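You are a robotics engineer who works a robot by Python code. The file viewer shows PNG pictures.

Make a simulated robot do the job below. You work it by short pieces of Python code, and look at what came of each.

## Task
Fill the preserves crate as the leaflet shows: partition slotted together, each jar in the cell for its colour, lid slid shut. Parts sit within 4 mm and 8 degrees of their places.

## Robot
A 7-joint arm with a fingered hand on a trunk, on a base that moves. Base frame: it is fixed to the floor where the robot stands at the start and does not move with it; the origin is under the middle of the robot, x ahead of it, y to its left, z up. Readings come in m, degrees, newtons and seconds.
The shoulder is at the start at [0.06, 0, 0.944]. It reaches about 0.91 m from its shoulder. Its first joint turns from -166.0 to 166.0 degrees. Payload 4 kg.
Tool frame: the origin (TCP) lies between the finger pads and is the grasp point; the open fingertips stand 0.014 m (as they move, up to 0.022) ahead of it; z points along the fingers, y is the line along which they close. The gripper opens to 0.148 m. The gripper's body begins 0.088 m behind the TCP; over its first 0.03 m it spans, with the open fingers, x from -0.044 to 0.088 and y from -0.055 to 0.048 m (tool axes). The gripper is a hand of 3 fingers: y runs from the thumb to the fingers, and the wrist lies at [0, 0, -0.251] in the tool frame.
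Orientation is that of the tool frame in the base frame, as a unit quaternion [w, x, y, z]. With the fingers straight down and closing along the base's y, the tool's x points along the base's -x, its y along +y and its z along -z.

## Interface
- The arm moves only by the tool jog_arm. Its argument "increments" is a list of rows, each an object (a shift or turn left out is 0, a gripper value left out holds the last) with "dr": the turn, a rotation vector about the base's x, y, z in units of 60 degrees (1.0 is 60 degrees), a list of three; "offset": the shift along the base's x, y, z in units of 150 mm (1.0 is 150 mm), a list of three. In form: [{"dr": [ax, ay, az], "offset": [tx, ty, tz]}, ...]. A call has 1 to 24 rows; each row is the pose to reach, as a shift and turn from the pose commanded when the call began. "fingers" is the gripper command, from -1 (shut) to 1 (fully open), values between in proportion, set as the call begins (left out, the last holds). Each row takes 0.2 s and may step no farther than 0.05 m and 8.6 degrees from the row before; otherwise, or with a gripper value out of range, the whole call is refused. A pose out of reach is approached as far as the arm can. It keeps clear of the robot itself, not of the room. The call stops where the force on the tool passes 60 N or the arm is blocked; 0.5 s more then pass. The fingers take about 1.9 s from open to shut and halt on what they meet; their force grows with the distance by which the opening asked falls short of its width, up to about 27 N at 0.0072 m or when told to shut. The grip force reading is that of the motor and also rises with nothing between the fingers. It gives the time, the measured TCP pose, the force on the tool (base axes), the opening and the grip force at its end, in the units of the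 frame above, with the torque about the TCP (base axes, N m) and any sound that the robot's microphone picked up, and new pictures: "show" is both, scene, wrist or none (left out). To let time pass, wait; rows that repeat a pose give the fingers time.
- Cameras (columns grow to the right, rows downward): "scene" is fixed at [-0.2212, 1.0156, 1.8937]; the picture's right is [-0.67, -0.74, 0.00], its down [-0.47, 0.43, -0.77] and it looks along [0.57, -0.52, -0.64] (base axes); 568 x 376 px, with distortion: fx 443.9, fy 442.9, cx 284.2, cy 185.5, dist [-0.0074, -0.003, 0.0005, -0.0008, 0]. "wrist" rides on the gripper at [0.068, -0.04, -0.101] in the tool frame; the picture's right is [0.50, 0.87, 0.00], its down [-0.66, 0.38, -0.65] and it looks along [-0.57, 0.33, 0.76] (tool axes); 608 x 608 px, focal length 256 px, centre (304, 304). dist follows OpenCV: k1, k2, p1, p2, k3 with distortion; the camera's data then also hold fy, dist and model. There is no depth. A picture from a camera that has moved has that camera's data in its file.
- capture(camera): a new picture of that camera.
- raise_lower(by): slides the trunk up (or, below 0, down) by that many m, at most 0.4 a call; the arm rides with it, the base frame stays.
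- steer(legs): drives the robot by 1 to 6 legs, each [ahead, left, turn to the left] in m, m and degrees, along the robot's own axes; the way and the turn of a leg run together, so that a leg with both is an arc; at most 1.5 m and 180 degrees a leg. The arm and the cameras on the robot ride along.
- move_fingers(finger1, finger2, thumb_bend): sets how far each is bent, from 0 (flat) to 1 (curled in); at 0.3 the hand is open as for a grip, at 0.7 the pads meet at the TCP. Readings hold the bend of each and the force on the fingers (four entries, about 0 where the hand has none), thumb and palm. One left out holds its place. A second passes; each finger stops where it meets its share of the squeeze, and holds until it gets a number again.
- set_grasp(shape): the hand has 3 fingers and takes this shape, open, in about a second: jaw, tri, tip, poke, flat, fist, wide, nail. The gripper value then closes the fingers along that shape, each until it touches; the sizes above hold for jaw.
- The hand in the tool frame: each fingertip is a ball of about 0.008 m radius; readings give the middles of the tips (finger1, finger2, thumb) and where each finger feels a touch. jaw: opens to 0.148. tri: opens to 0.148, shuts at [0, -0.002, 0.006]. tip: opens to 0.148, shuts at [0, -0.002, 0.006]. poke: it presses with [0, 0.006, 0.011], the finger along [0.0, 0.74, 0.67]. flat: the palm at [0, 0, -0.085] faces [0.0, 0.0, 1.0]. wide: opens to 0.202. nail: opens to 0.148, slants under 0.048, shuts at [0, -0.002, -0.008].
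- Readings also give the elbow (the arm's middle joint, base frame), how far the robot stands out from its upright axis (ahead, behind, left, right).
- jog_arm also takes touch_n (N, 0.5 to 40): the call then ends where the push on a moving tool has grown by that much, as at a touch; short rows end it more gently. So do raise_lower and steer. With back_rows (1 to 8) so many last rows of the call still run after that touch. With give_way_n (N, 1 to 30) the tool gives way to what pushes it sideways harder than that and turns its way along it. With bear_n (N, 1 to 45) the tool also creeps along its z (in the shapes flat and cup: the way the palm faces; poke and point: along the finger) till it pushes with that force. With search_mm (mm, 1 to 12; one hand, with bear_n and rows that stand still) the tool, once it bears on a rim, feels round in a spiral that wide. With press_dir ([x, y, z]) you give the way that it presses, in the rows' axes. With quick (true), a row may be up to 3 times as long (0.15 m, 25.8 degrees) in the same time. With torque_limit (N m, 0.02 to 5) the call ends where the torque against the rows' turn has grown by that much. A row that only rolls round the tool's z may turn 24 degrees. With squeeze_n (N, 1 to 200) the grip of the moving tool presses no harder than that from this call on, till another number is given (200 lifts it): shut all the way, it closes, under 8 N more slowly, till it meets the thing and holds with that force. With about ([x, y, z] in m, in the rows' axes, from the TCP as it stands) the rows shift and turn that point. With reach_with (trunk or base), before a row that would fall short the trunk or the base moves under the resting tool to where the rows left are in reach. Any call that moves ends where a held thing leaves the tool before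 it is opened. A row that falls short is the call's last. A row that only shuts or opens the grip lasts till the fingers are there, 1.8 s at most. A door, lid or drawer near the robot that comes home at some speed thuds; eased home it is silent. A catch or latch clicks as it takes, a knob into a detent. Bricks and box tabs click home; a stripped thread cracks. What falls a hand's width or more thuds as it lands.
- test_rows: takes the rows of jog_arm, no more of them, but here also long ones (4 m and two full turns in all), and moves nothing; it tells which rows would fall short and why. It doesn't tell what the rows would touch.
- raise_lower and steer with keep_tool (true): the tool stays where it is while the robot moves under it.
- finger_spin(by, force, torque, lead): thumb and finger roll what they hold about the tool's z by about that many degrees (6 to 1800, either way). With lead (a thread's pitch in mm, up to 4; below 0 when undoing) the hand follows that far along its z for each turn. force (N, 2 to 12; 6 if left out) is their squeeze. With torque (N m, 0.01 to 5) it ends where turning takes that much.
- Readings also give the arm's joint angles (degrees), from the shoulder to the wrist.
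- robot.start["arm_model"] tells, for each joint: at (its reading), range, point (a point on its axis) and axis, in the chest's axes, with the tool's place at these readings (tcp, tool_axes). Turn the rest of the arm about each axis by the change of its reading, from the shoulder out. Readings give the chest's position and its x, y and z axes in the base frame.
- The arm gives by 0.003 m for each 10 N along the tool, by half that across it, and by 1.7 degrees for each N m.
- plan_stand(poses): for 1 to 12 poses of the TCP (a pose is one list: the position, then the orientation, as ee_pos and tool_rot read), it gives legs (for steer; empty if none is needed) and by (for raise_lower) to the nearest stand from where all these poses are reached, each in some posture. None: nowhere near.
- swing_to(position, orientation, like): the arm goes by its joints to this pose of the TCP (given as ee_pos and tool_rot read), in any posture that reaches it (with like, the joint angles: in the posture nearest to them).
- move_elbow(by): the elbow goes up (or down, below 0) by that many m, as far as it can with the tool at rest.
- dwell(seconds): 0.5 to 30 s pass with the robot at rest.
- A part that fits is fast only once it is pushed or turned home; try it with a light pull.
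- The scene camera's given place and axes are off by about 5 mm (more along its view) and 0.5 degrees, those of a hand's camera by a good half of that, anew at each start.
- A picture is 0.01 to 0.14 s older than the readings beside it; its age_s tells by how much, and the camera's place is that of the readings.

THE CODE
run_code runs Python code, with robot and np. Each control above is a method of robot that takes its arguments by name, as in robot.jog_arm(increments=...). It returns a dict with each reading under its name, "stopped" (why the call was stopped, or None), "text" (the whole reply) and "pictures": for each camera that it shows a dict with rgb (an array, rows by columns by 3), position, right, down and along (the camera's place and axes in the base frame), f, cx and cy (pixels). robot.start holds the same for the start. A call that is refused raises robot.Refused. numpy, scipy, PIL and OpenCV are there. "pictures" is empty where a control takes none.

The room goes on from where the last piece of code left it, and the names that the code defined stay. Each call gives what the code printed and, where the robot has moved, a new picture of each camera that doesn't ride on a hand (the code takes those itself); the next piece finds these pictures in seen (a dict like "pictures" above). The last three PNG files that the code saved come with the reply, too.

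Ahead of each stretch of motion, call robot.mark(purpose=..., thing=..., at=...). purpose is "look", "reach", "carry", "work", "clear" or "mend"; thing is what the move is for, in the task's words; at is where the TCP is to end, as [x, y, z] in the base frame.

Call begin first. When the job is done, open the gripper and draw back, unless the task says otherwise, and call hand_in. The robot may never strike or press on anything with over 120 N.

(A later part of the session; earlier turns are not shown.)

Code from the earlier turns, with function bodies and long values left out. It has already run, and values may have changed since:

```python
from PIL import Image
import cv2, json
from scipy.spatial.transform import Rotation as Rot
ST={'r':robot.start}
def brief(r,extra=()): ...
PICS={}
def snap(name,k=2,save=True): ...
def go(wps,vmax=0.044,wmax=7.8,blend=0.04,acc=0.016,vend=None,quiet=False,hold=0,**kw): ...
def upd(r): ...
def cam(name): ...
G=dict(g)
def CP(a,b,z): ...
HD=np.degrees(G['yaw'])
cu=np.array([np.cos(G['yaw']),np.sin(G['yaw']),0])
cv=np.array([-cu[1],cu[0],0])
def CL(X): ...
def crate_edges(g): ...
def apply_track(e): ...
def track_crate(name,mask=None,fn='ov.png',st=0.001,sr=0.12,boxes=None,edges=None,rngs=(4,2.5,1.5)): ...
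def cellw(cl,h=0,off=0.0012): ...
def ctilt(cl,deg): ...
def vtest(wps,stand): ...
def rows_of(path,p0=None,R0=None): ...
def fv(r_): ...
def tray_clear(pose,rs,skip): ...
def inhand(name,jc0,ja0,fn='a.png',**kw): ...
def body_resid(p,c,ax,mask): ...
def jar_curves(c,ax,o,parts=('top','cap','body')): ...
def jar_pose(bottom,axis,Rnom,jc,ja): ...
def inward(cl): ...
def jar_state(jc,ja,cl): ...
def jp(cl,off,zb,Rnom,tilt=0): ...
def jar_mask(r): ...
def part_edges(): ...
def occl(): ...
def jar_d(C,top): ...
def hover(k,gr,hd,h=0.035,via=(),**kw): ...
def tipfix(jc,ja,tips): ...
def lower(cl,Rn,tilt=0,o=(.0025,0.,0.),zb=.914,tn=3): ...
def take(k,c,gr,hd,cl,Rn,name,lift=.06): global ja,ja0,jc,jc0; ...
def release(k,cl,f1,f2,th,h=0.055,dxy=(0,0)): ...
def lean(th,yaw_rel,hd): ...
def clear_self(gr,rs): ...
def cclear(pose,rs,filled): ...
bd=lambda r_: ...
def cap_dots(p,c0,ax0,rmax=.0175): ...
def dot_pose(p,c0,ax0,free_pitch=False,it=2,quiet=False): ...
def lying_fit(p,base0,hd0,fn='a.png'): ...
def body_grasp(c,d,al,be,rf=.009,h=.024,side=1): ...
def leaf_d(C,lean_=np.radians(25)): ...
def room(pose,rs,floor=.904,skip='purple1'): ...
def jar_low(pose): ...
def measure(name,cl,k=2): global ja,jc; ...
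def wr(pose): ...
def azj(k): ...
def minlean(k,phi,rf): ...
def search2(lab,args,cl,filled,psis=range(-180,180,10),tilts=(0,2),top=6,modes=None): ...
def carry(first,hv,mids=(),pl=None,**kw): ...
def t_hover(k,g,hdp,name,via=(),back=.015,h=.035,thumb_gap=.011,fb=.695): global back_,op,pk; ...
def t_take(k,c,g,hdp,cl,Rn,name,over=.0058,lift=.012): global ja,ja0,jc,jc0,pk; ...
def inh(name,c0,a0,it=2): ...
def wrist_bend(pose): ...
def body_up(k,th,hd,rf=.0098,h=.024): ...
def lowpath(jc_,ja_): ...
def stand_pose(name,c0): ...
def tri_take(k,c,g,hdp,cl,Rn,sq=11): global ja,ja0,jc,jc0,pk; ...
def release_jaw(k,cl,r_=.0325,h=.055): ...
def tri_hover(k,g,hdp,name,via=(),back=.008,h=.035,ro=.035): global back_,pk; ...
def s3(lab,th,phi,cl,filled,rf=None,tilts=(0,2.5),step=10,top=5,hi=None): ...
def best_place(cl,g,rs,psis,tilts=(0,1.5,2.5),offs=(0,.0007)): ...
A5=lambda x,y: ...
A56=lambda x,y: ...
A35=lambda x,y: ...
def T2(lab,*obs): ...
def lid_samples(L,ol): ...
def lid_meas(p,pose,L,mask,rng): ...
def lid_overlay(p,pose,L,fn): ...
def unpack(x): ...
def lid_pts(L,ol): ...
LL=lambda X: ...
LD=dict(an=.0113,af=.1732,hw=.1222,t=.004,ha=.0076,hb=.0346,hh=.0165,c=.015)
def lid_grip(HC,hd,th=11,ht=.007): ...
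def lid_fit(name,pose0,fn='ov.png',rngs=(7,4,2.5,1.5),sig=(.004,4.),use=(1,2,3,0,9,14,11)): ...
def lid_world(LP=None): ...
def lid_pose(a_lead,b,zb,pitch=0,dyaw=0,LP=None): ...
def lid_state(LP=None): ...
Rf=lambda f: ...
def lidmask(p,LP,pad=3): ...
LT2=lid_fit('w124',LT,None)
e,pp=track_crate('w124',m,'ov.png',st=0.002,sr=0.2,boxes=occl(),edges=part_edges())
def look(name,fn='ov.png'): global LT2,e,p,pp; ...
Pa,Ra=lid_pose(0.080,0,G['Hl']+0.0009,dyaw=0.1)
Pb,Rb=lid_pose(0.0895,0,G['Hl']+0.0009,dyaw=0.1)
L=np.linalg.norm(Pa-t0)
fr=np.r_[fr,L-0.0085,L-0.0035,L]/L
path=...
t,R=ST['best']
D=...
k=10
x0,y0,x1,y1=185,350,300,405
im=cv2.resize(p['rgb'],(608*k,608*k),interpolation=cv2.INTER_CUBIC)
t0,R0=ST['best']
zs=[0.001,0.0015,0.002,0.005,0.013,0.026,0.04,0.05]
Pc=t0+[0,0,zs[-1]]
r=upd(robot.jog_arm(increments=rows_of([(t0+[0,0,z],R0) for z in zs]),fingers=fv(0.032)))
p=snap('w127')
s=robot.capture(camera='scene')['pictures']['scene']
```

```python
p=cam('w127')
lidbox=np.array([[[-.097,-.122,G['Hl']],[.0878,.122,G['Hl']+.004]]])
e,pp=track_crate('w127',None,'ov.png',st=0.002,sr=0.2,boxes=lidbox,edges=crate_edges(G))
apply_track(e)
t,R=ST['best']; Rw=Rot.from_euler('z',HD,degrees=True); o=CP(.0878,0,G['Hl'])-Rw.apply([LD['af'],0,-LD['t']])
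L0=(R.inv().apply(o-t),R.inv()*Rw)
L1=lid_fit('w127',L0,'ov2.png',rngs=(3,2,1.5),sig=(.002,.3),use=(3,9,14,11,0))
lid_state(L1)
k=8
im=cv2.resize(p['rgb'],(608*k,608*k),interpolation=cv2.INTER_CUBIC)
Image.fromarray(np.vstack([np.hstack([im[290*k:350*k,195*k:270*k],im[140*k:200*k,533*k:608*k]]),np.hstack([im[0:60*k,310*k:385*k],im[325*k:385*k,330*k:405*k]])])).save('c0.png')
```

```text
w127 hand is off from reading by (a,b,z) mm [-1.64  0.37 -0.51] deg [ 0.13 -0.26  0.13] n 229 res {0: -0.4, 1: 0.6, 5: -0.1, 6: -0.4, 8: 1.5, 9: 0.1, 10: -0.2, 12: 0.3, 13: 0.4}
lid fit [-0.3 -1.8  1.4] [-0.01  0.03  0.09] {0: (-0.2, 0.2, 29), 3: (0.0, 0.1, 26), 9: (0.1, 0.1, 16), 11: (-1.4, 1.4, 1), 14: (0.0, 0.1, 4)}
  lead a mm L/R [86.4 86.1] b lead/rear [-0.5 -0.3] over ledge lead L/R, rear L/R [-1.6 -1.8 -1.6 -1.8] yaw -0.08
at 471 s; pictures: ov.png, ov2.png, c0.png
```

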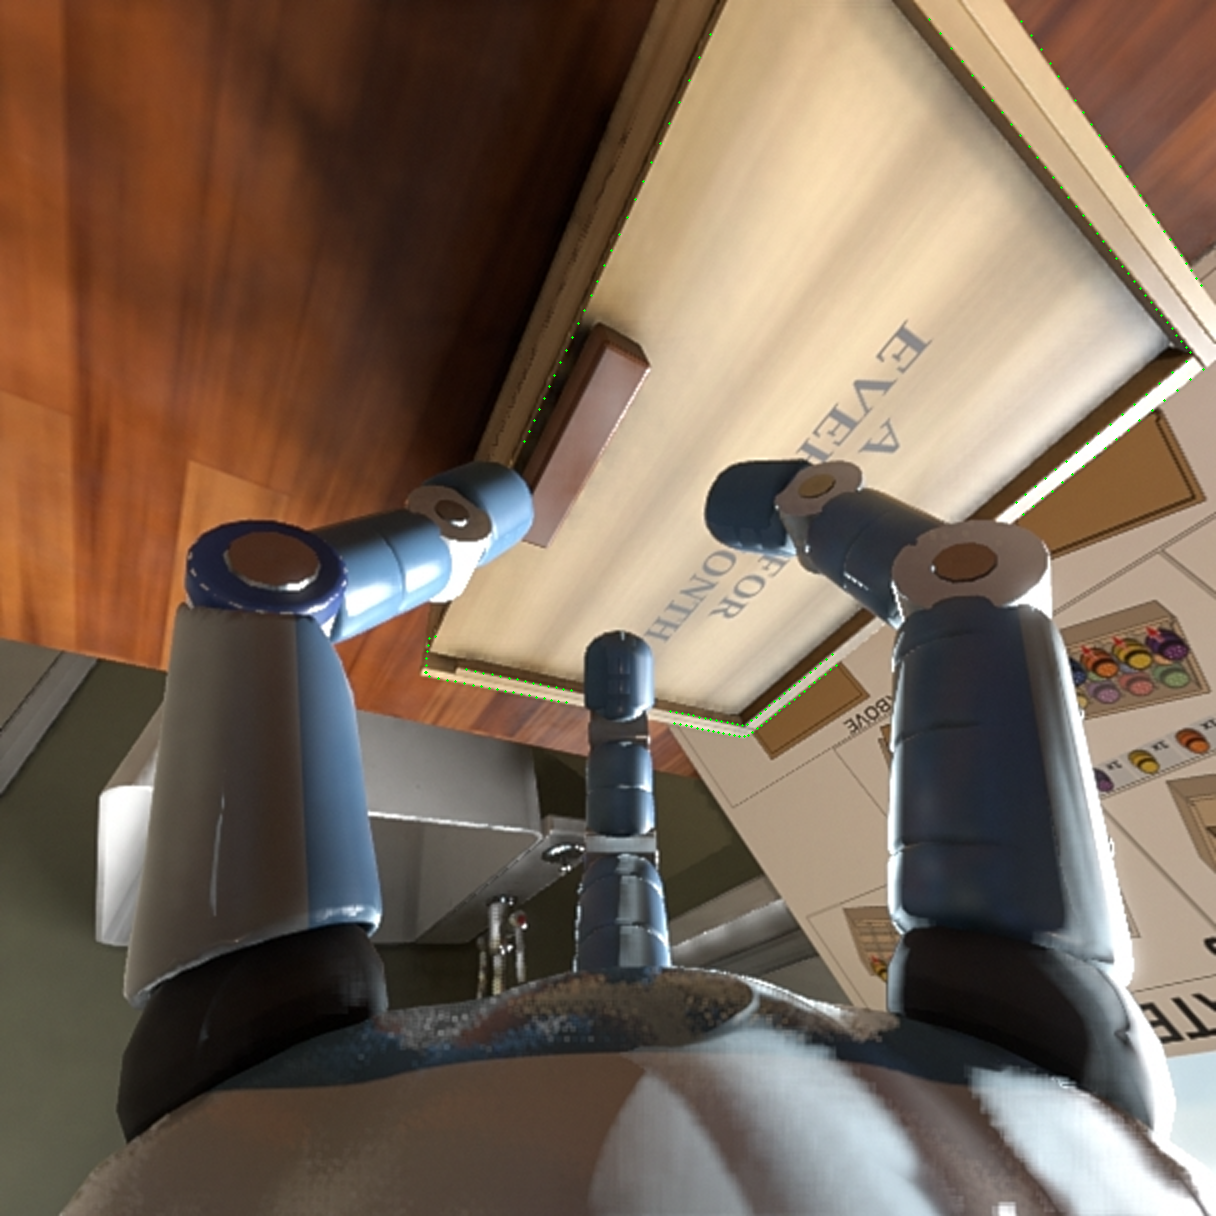

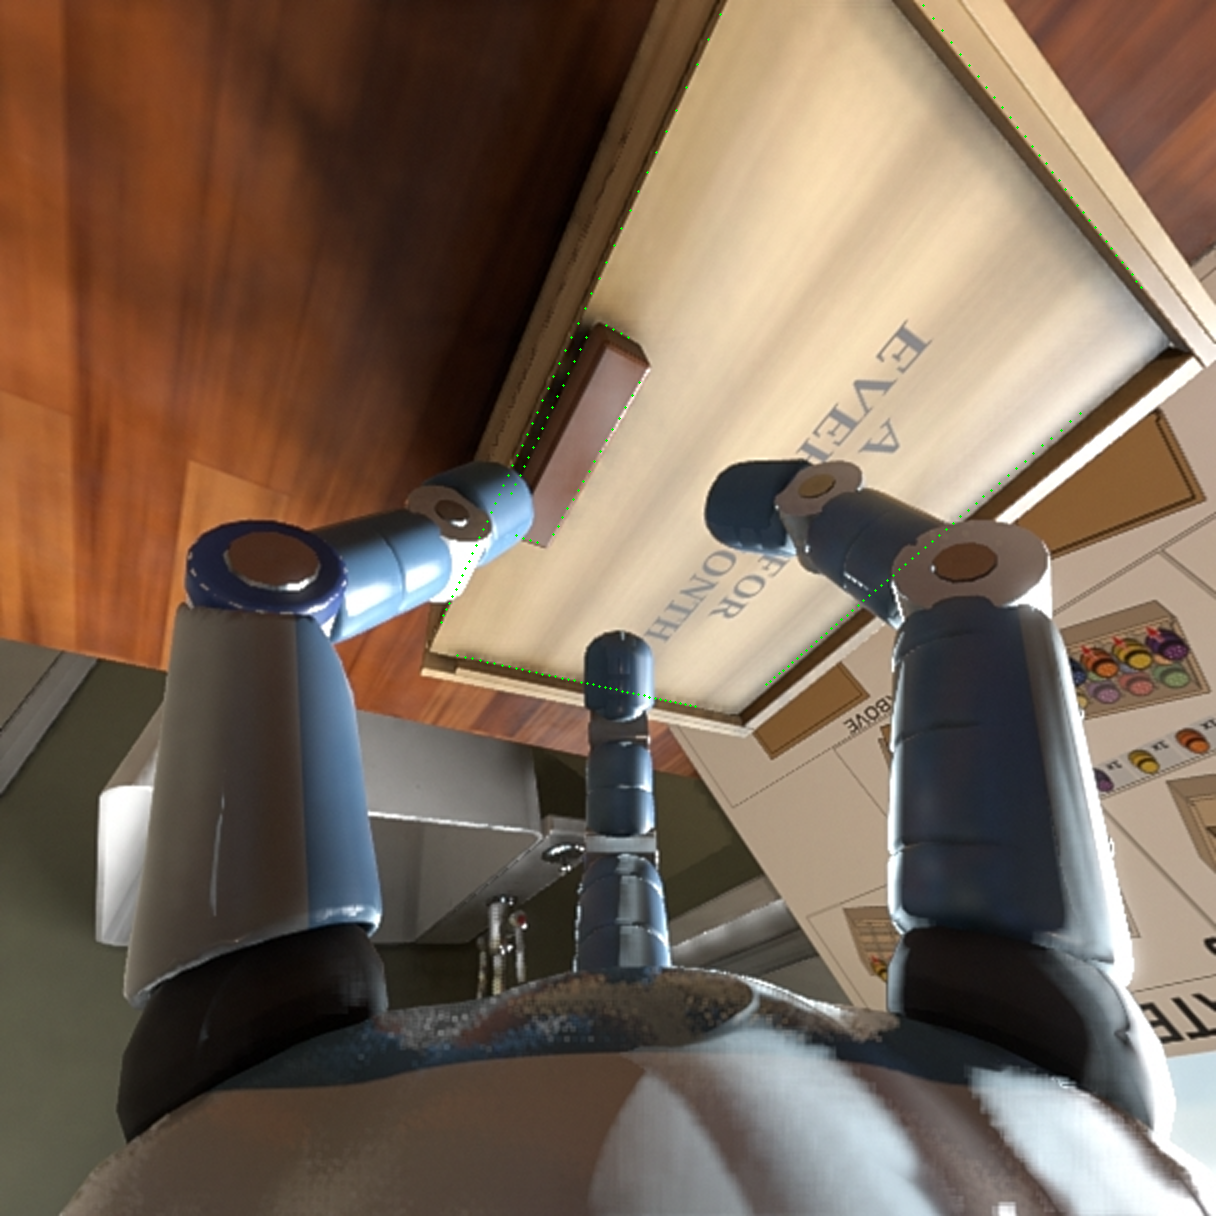

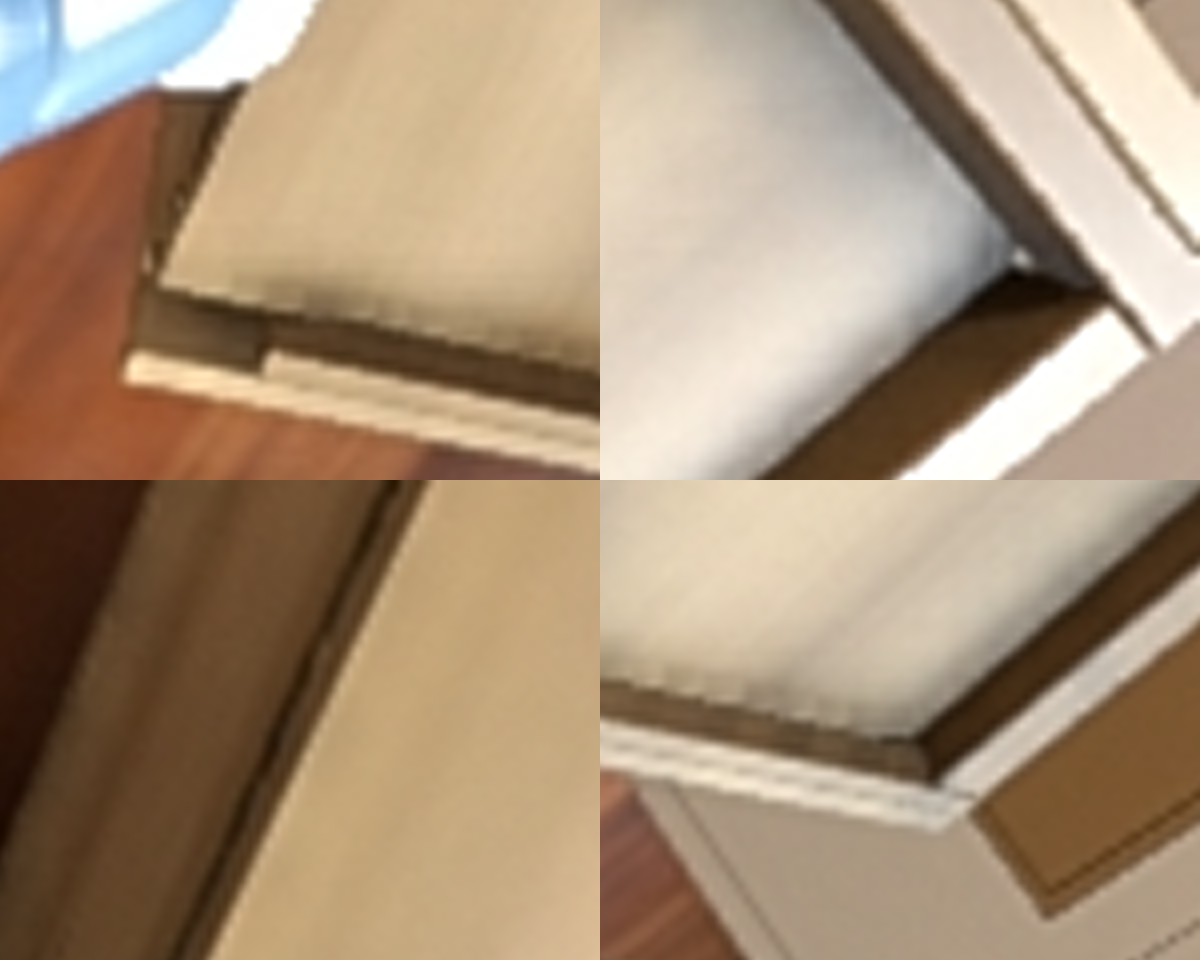

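```python
t0,R0=ST['best']
Pd=t0-0.17*cu+np.array([0,0,0.09])
robot.mark(purpose='clear',thing='preserves crate',at=[float(x) for x in Pd])
r=go([(t0-0.03*cu+np.array([0,0,0.04]),None),(Pd,None)],vmax=0.035,fingers=1.0)
p=snap('w128')
s=robot.capture(camera='scene')['pictures']['scene']
Image.fromarray(s['rgb']).resize((568*3,376*3),Image.BICUBIC).save('s.png')
```

```text
t 473.1 stop None pos [0.6322, -0.2182, 1.1432] uv [ 0.538  -0.3973] q [0.048, 0.569, 0.818, 0.065] F [-1.0, -0.7, 0.7] T [0.04, -0.01, 0.0] gap 0.1473 grip 0.2 j [31.6, 35.4, -52.9, 75.6, 37.1, 81.5, -87.6]
  err mm [ 0.3789  1.5052 -0.1583]
at 473 s; pictures: scene, w128.png, s.png
```

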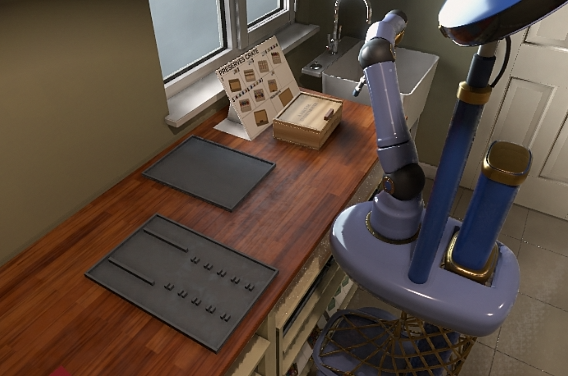

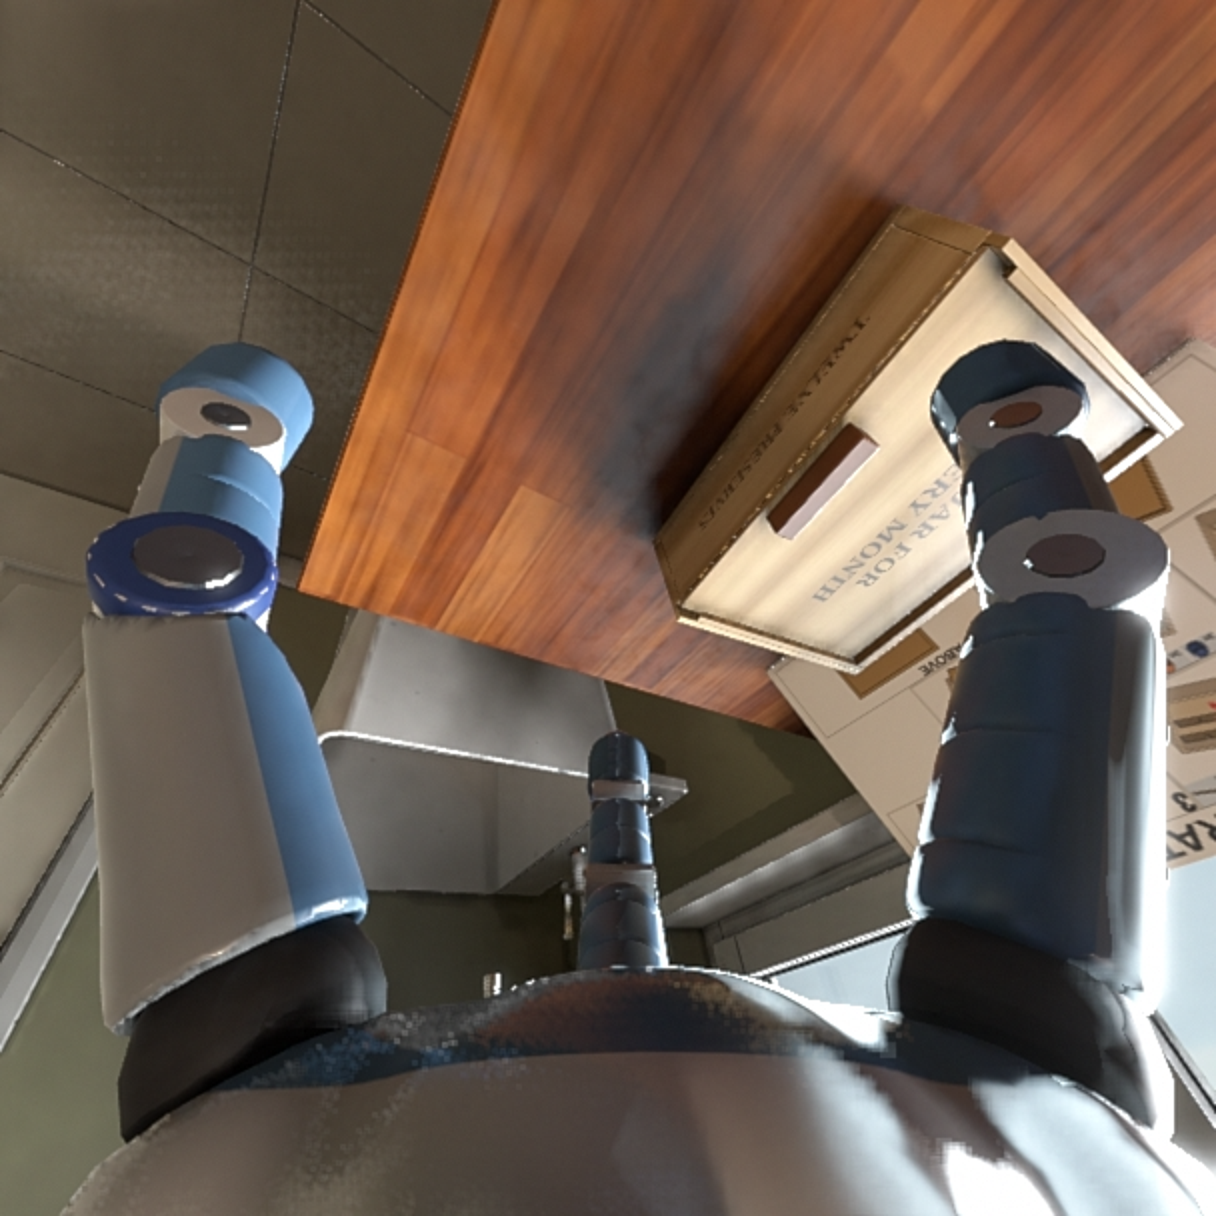

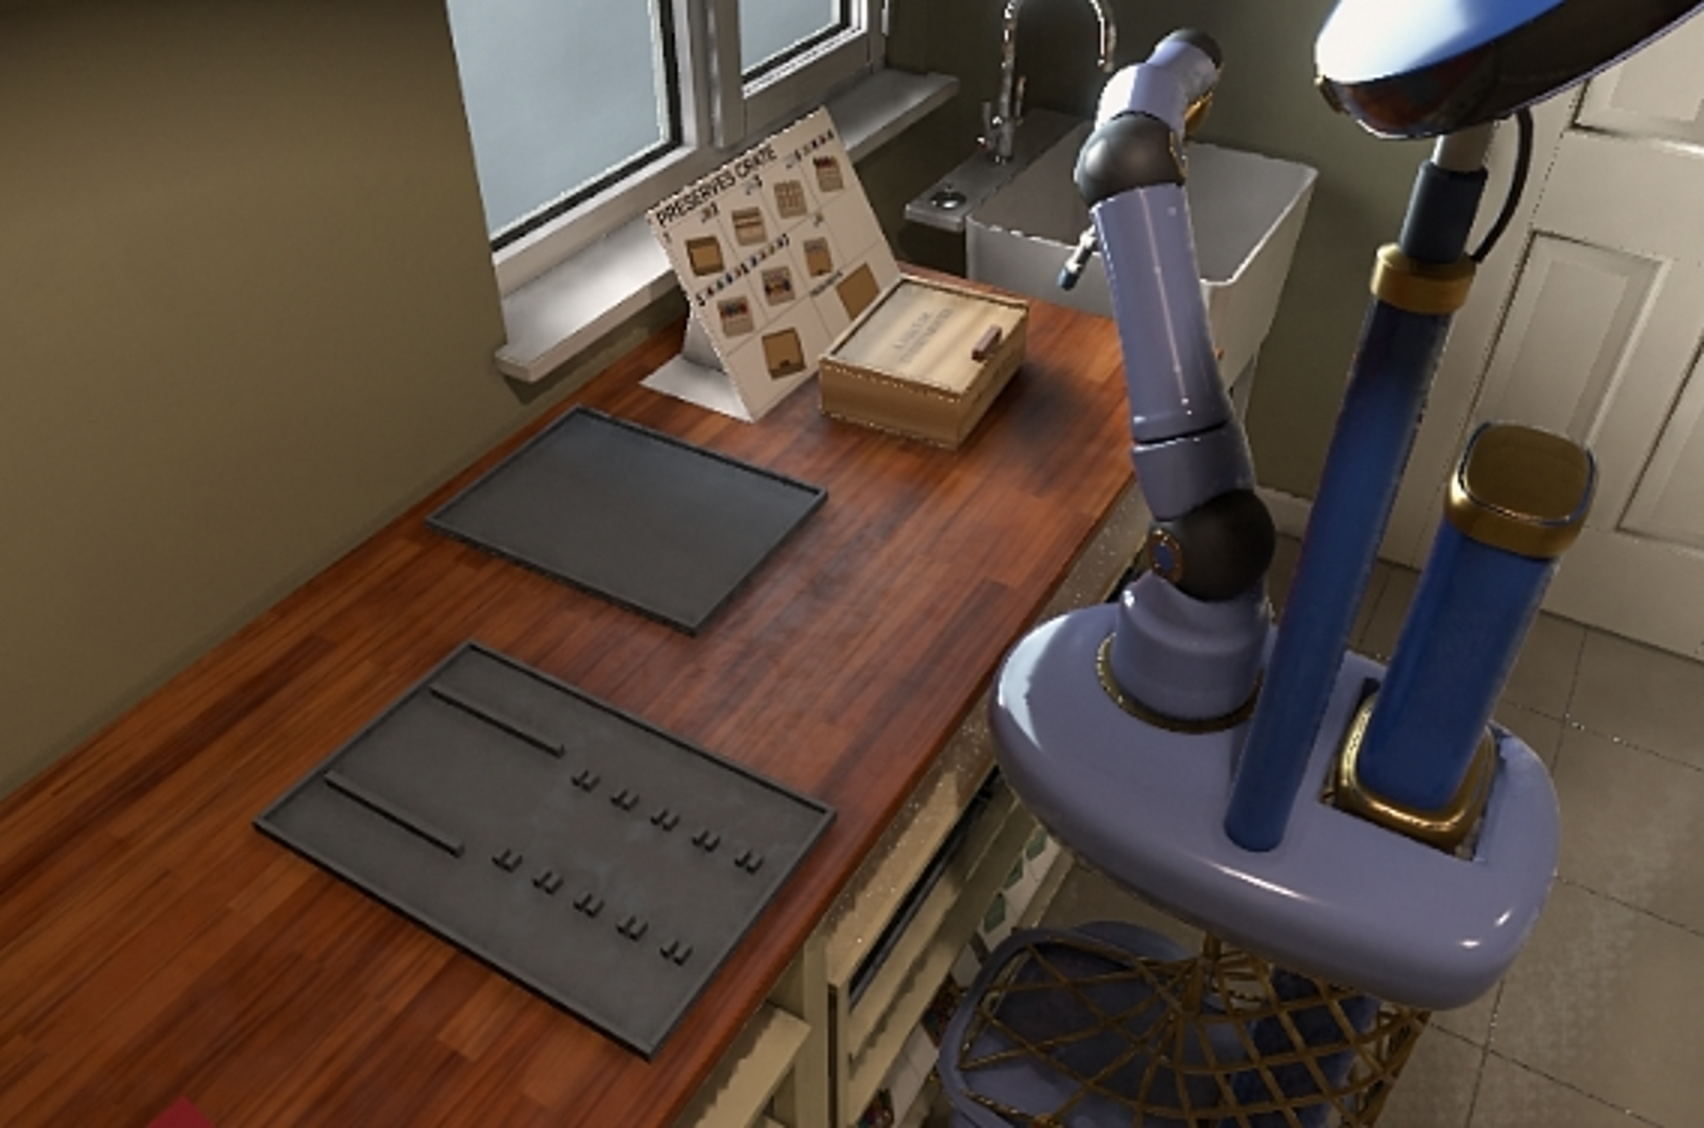

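Request:
hand_in()

```text
Handed in.
```

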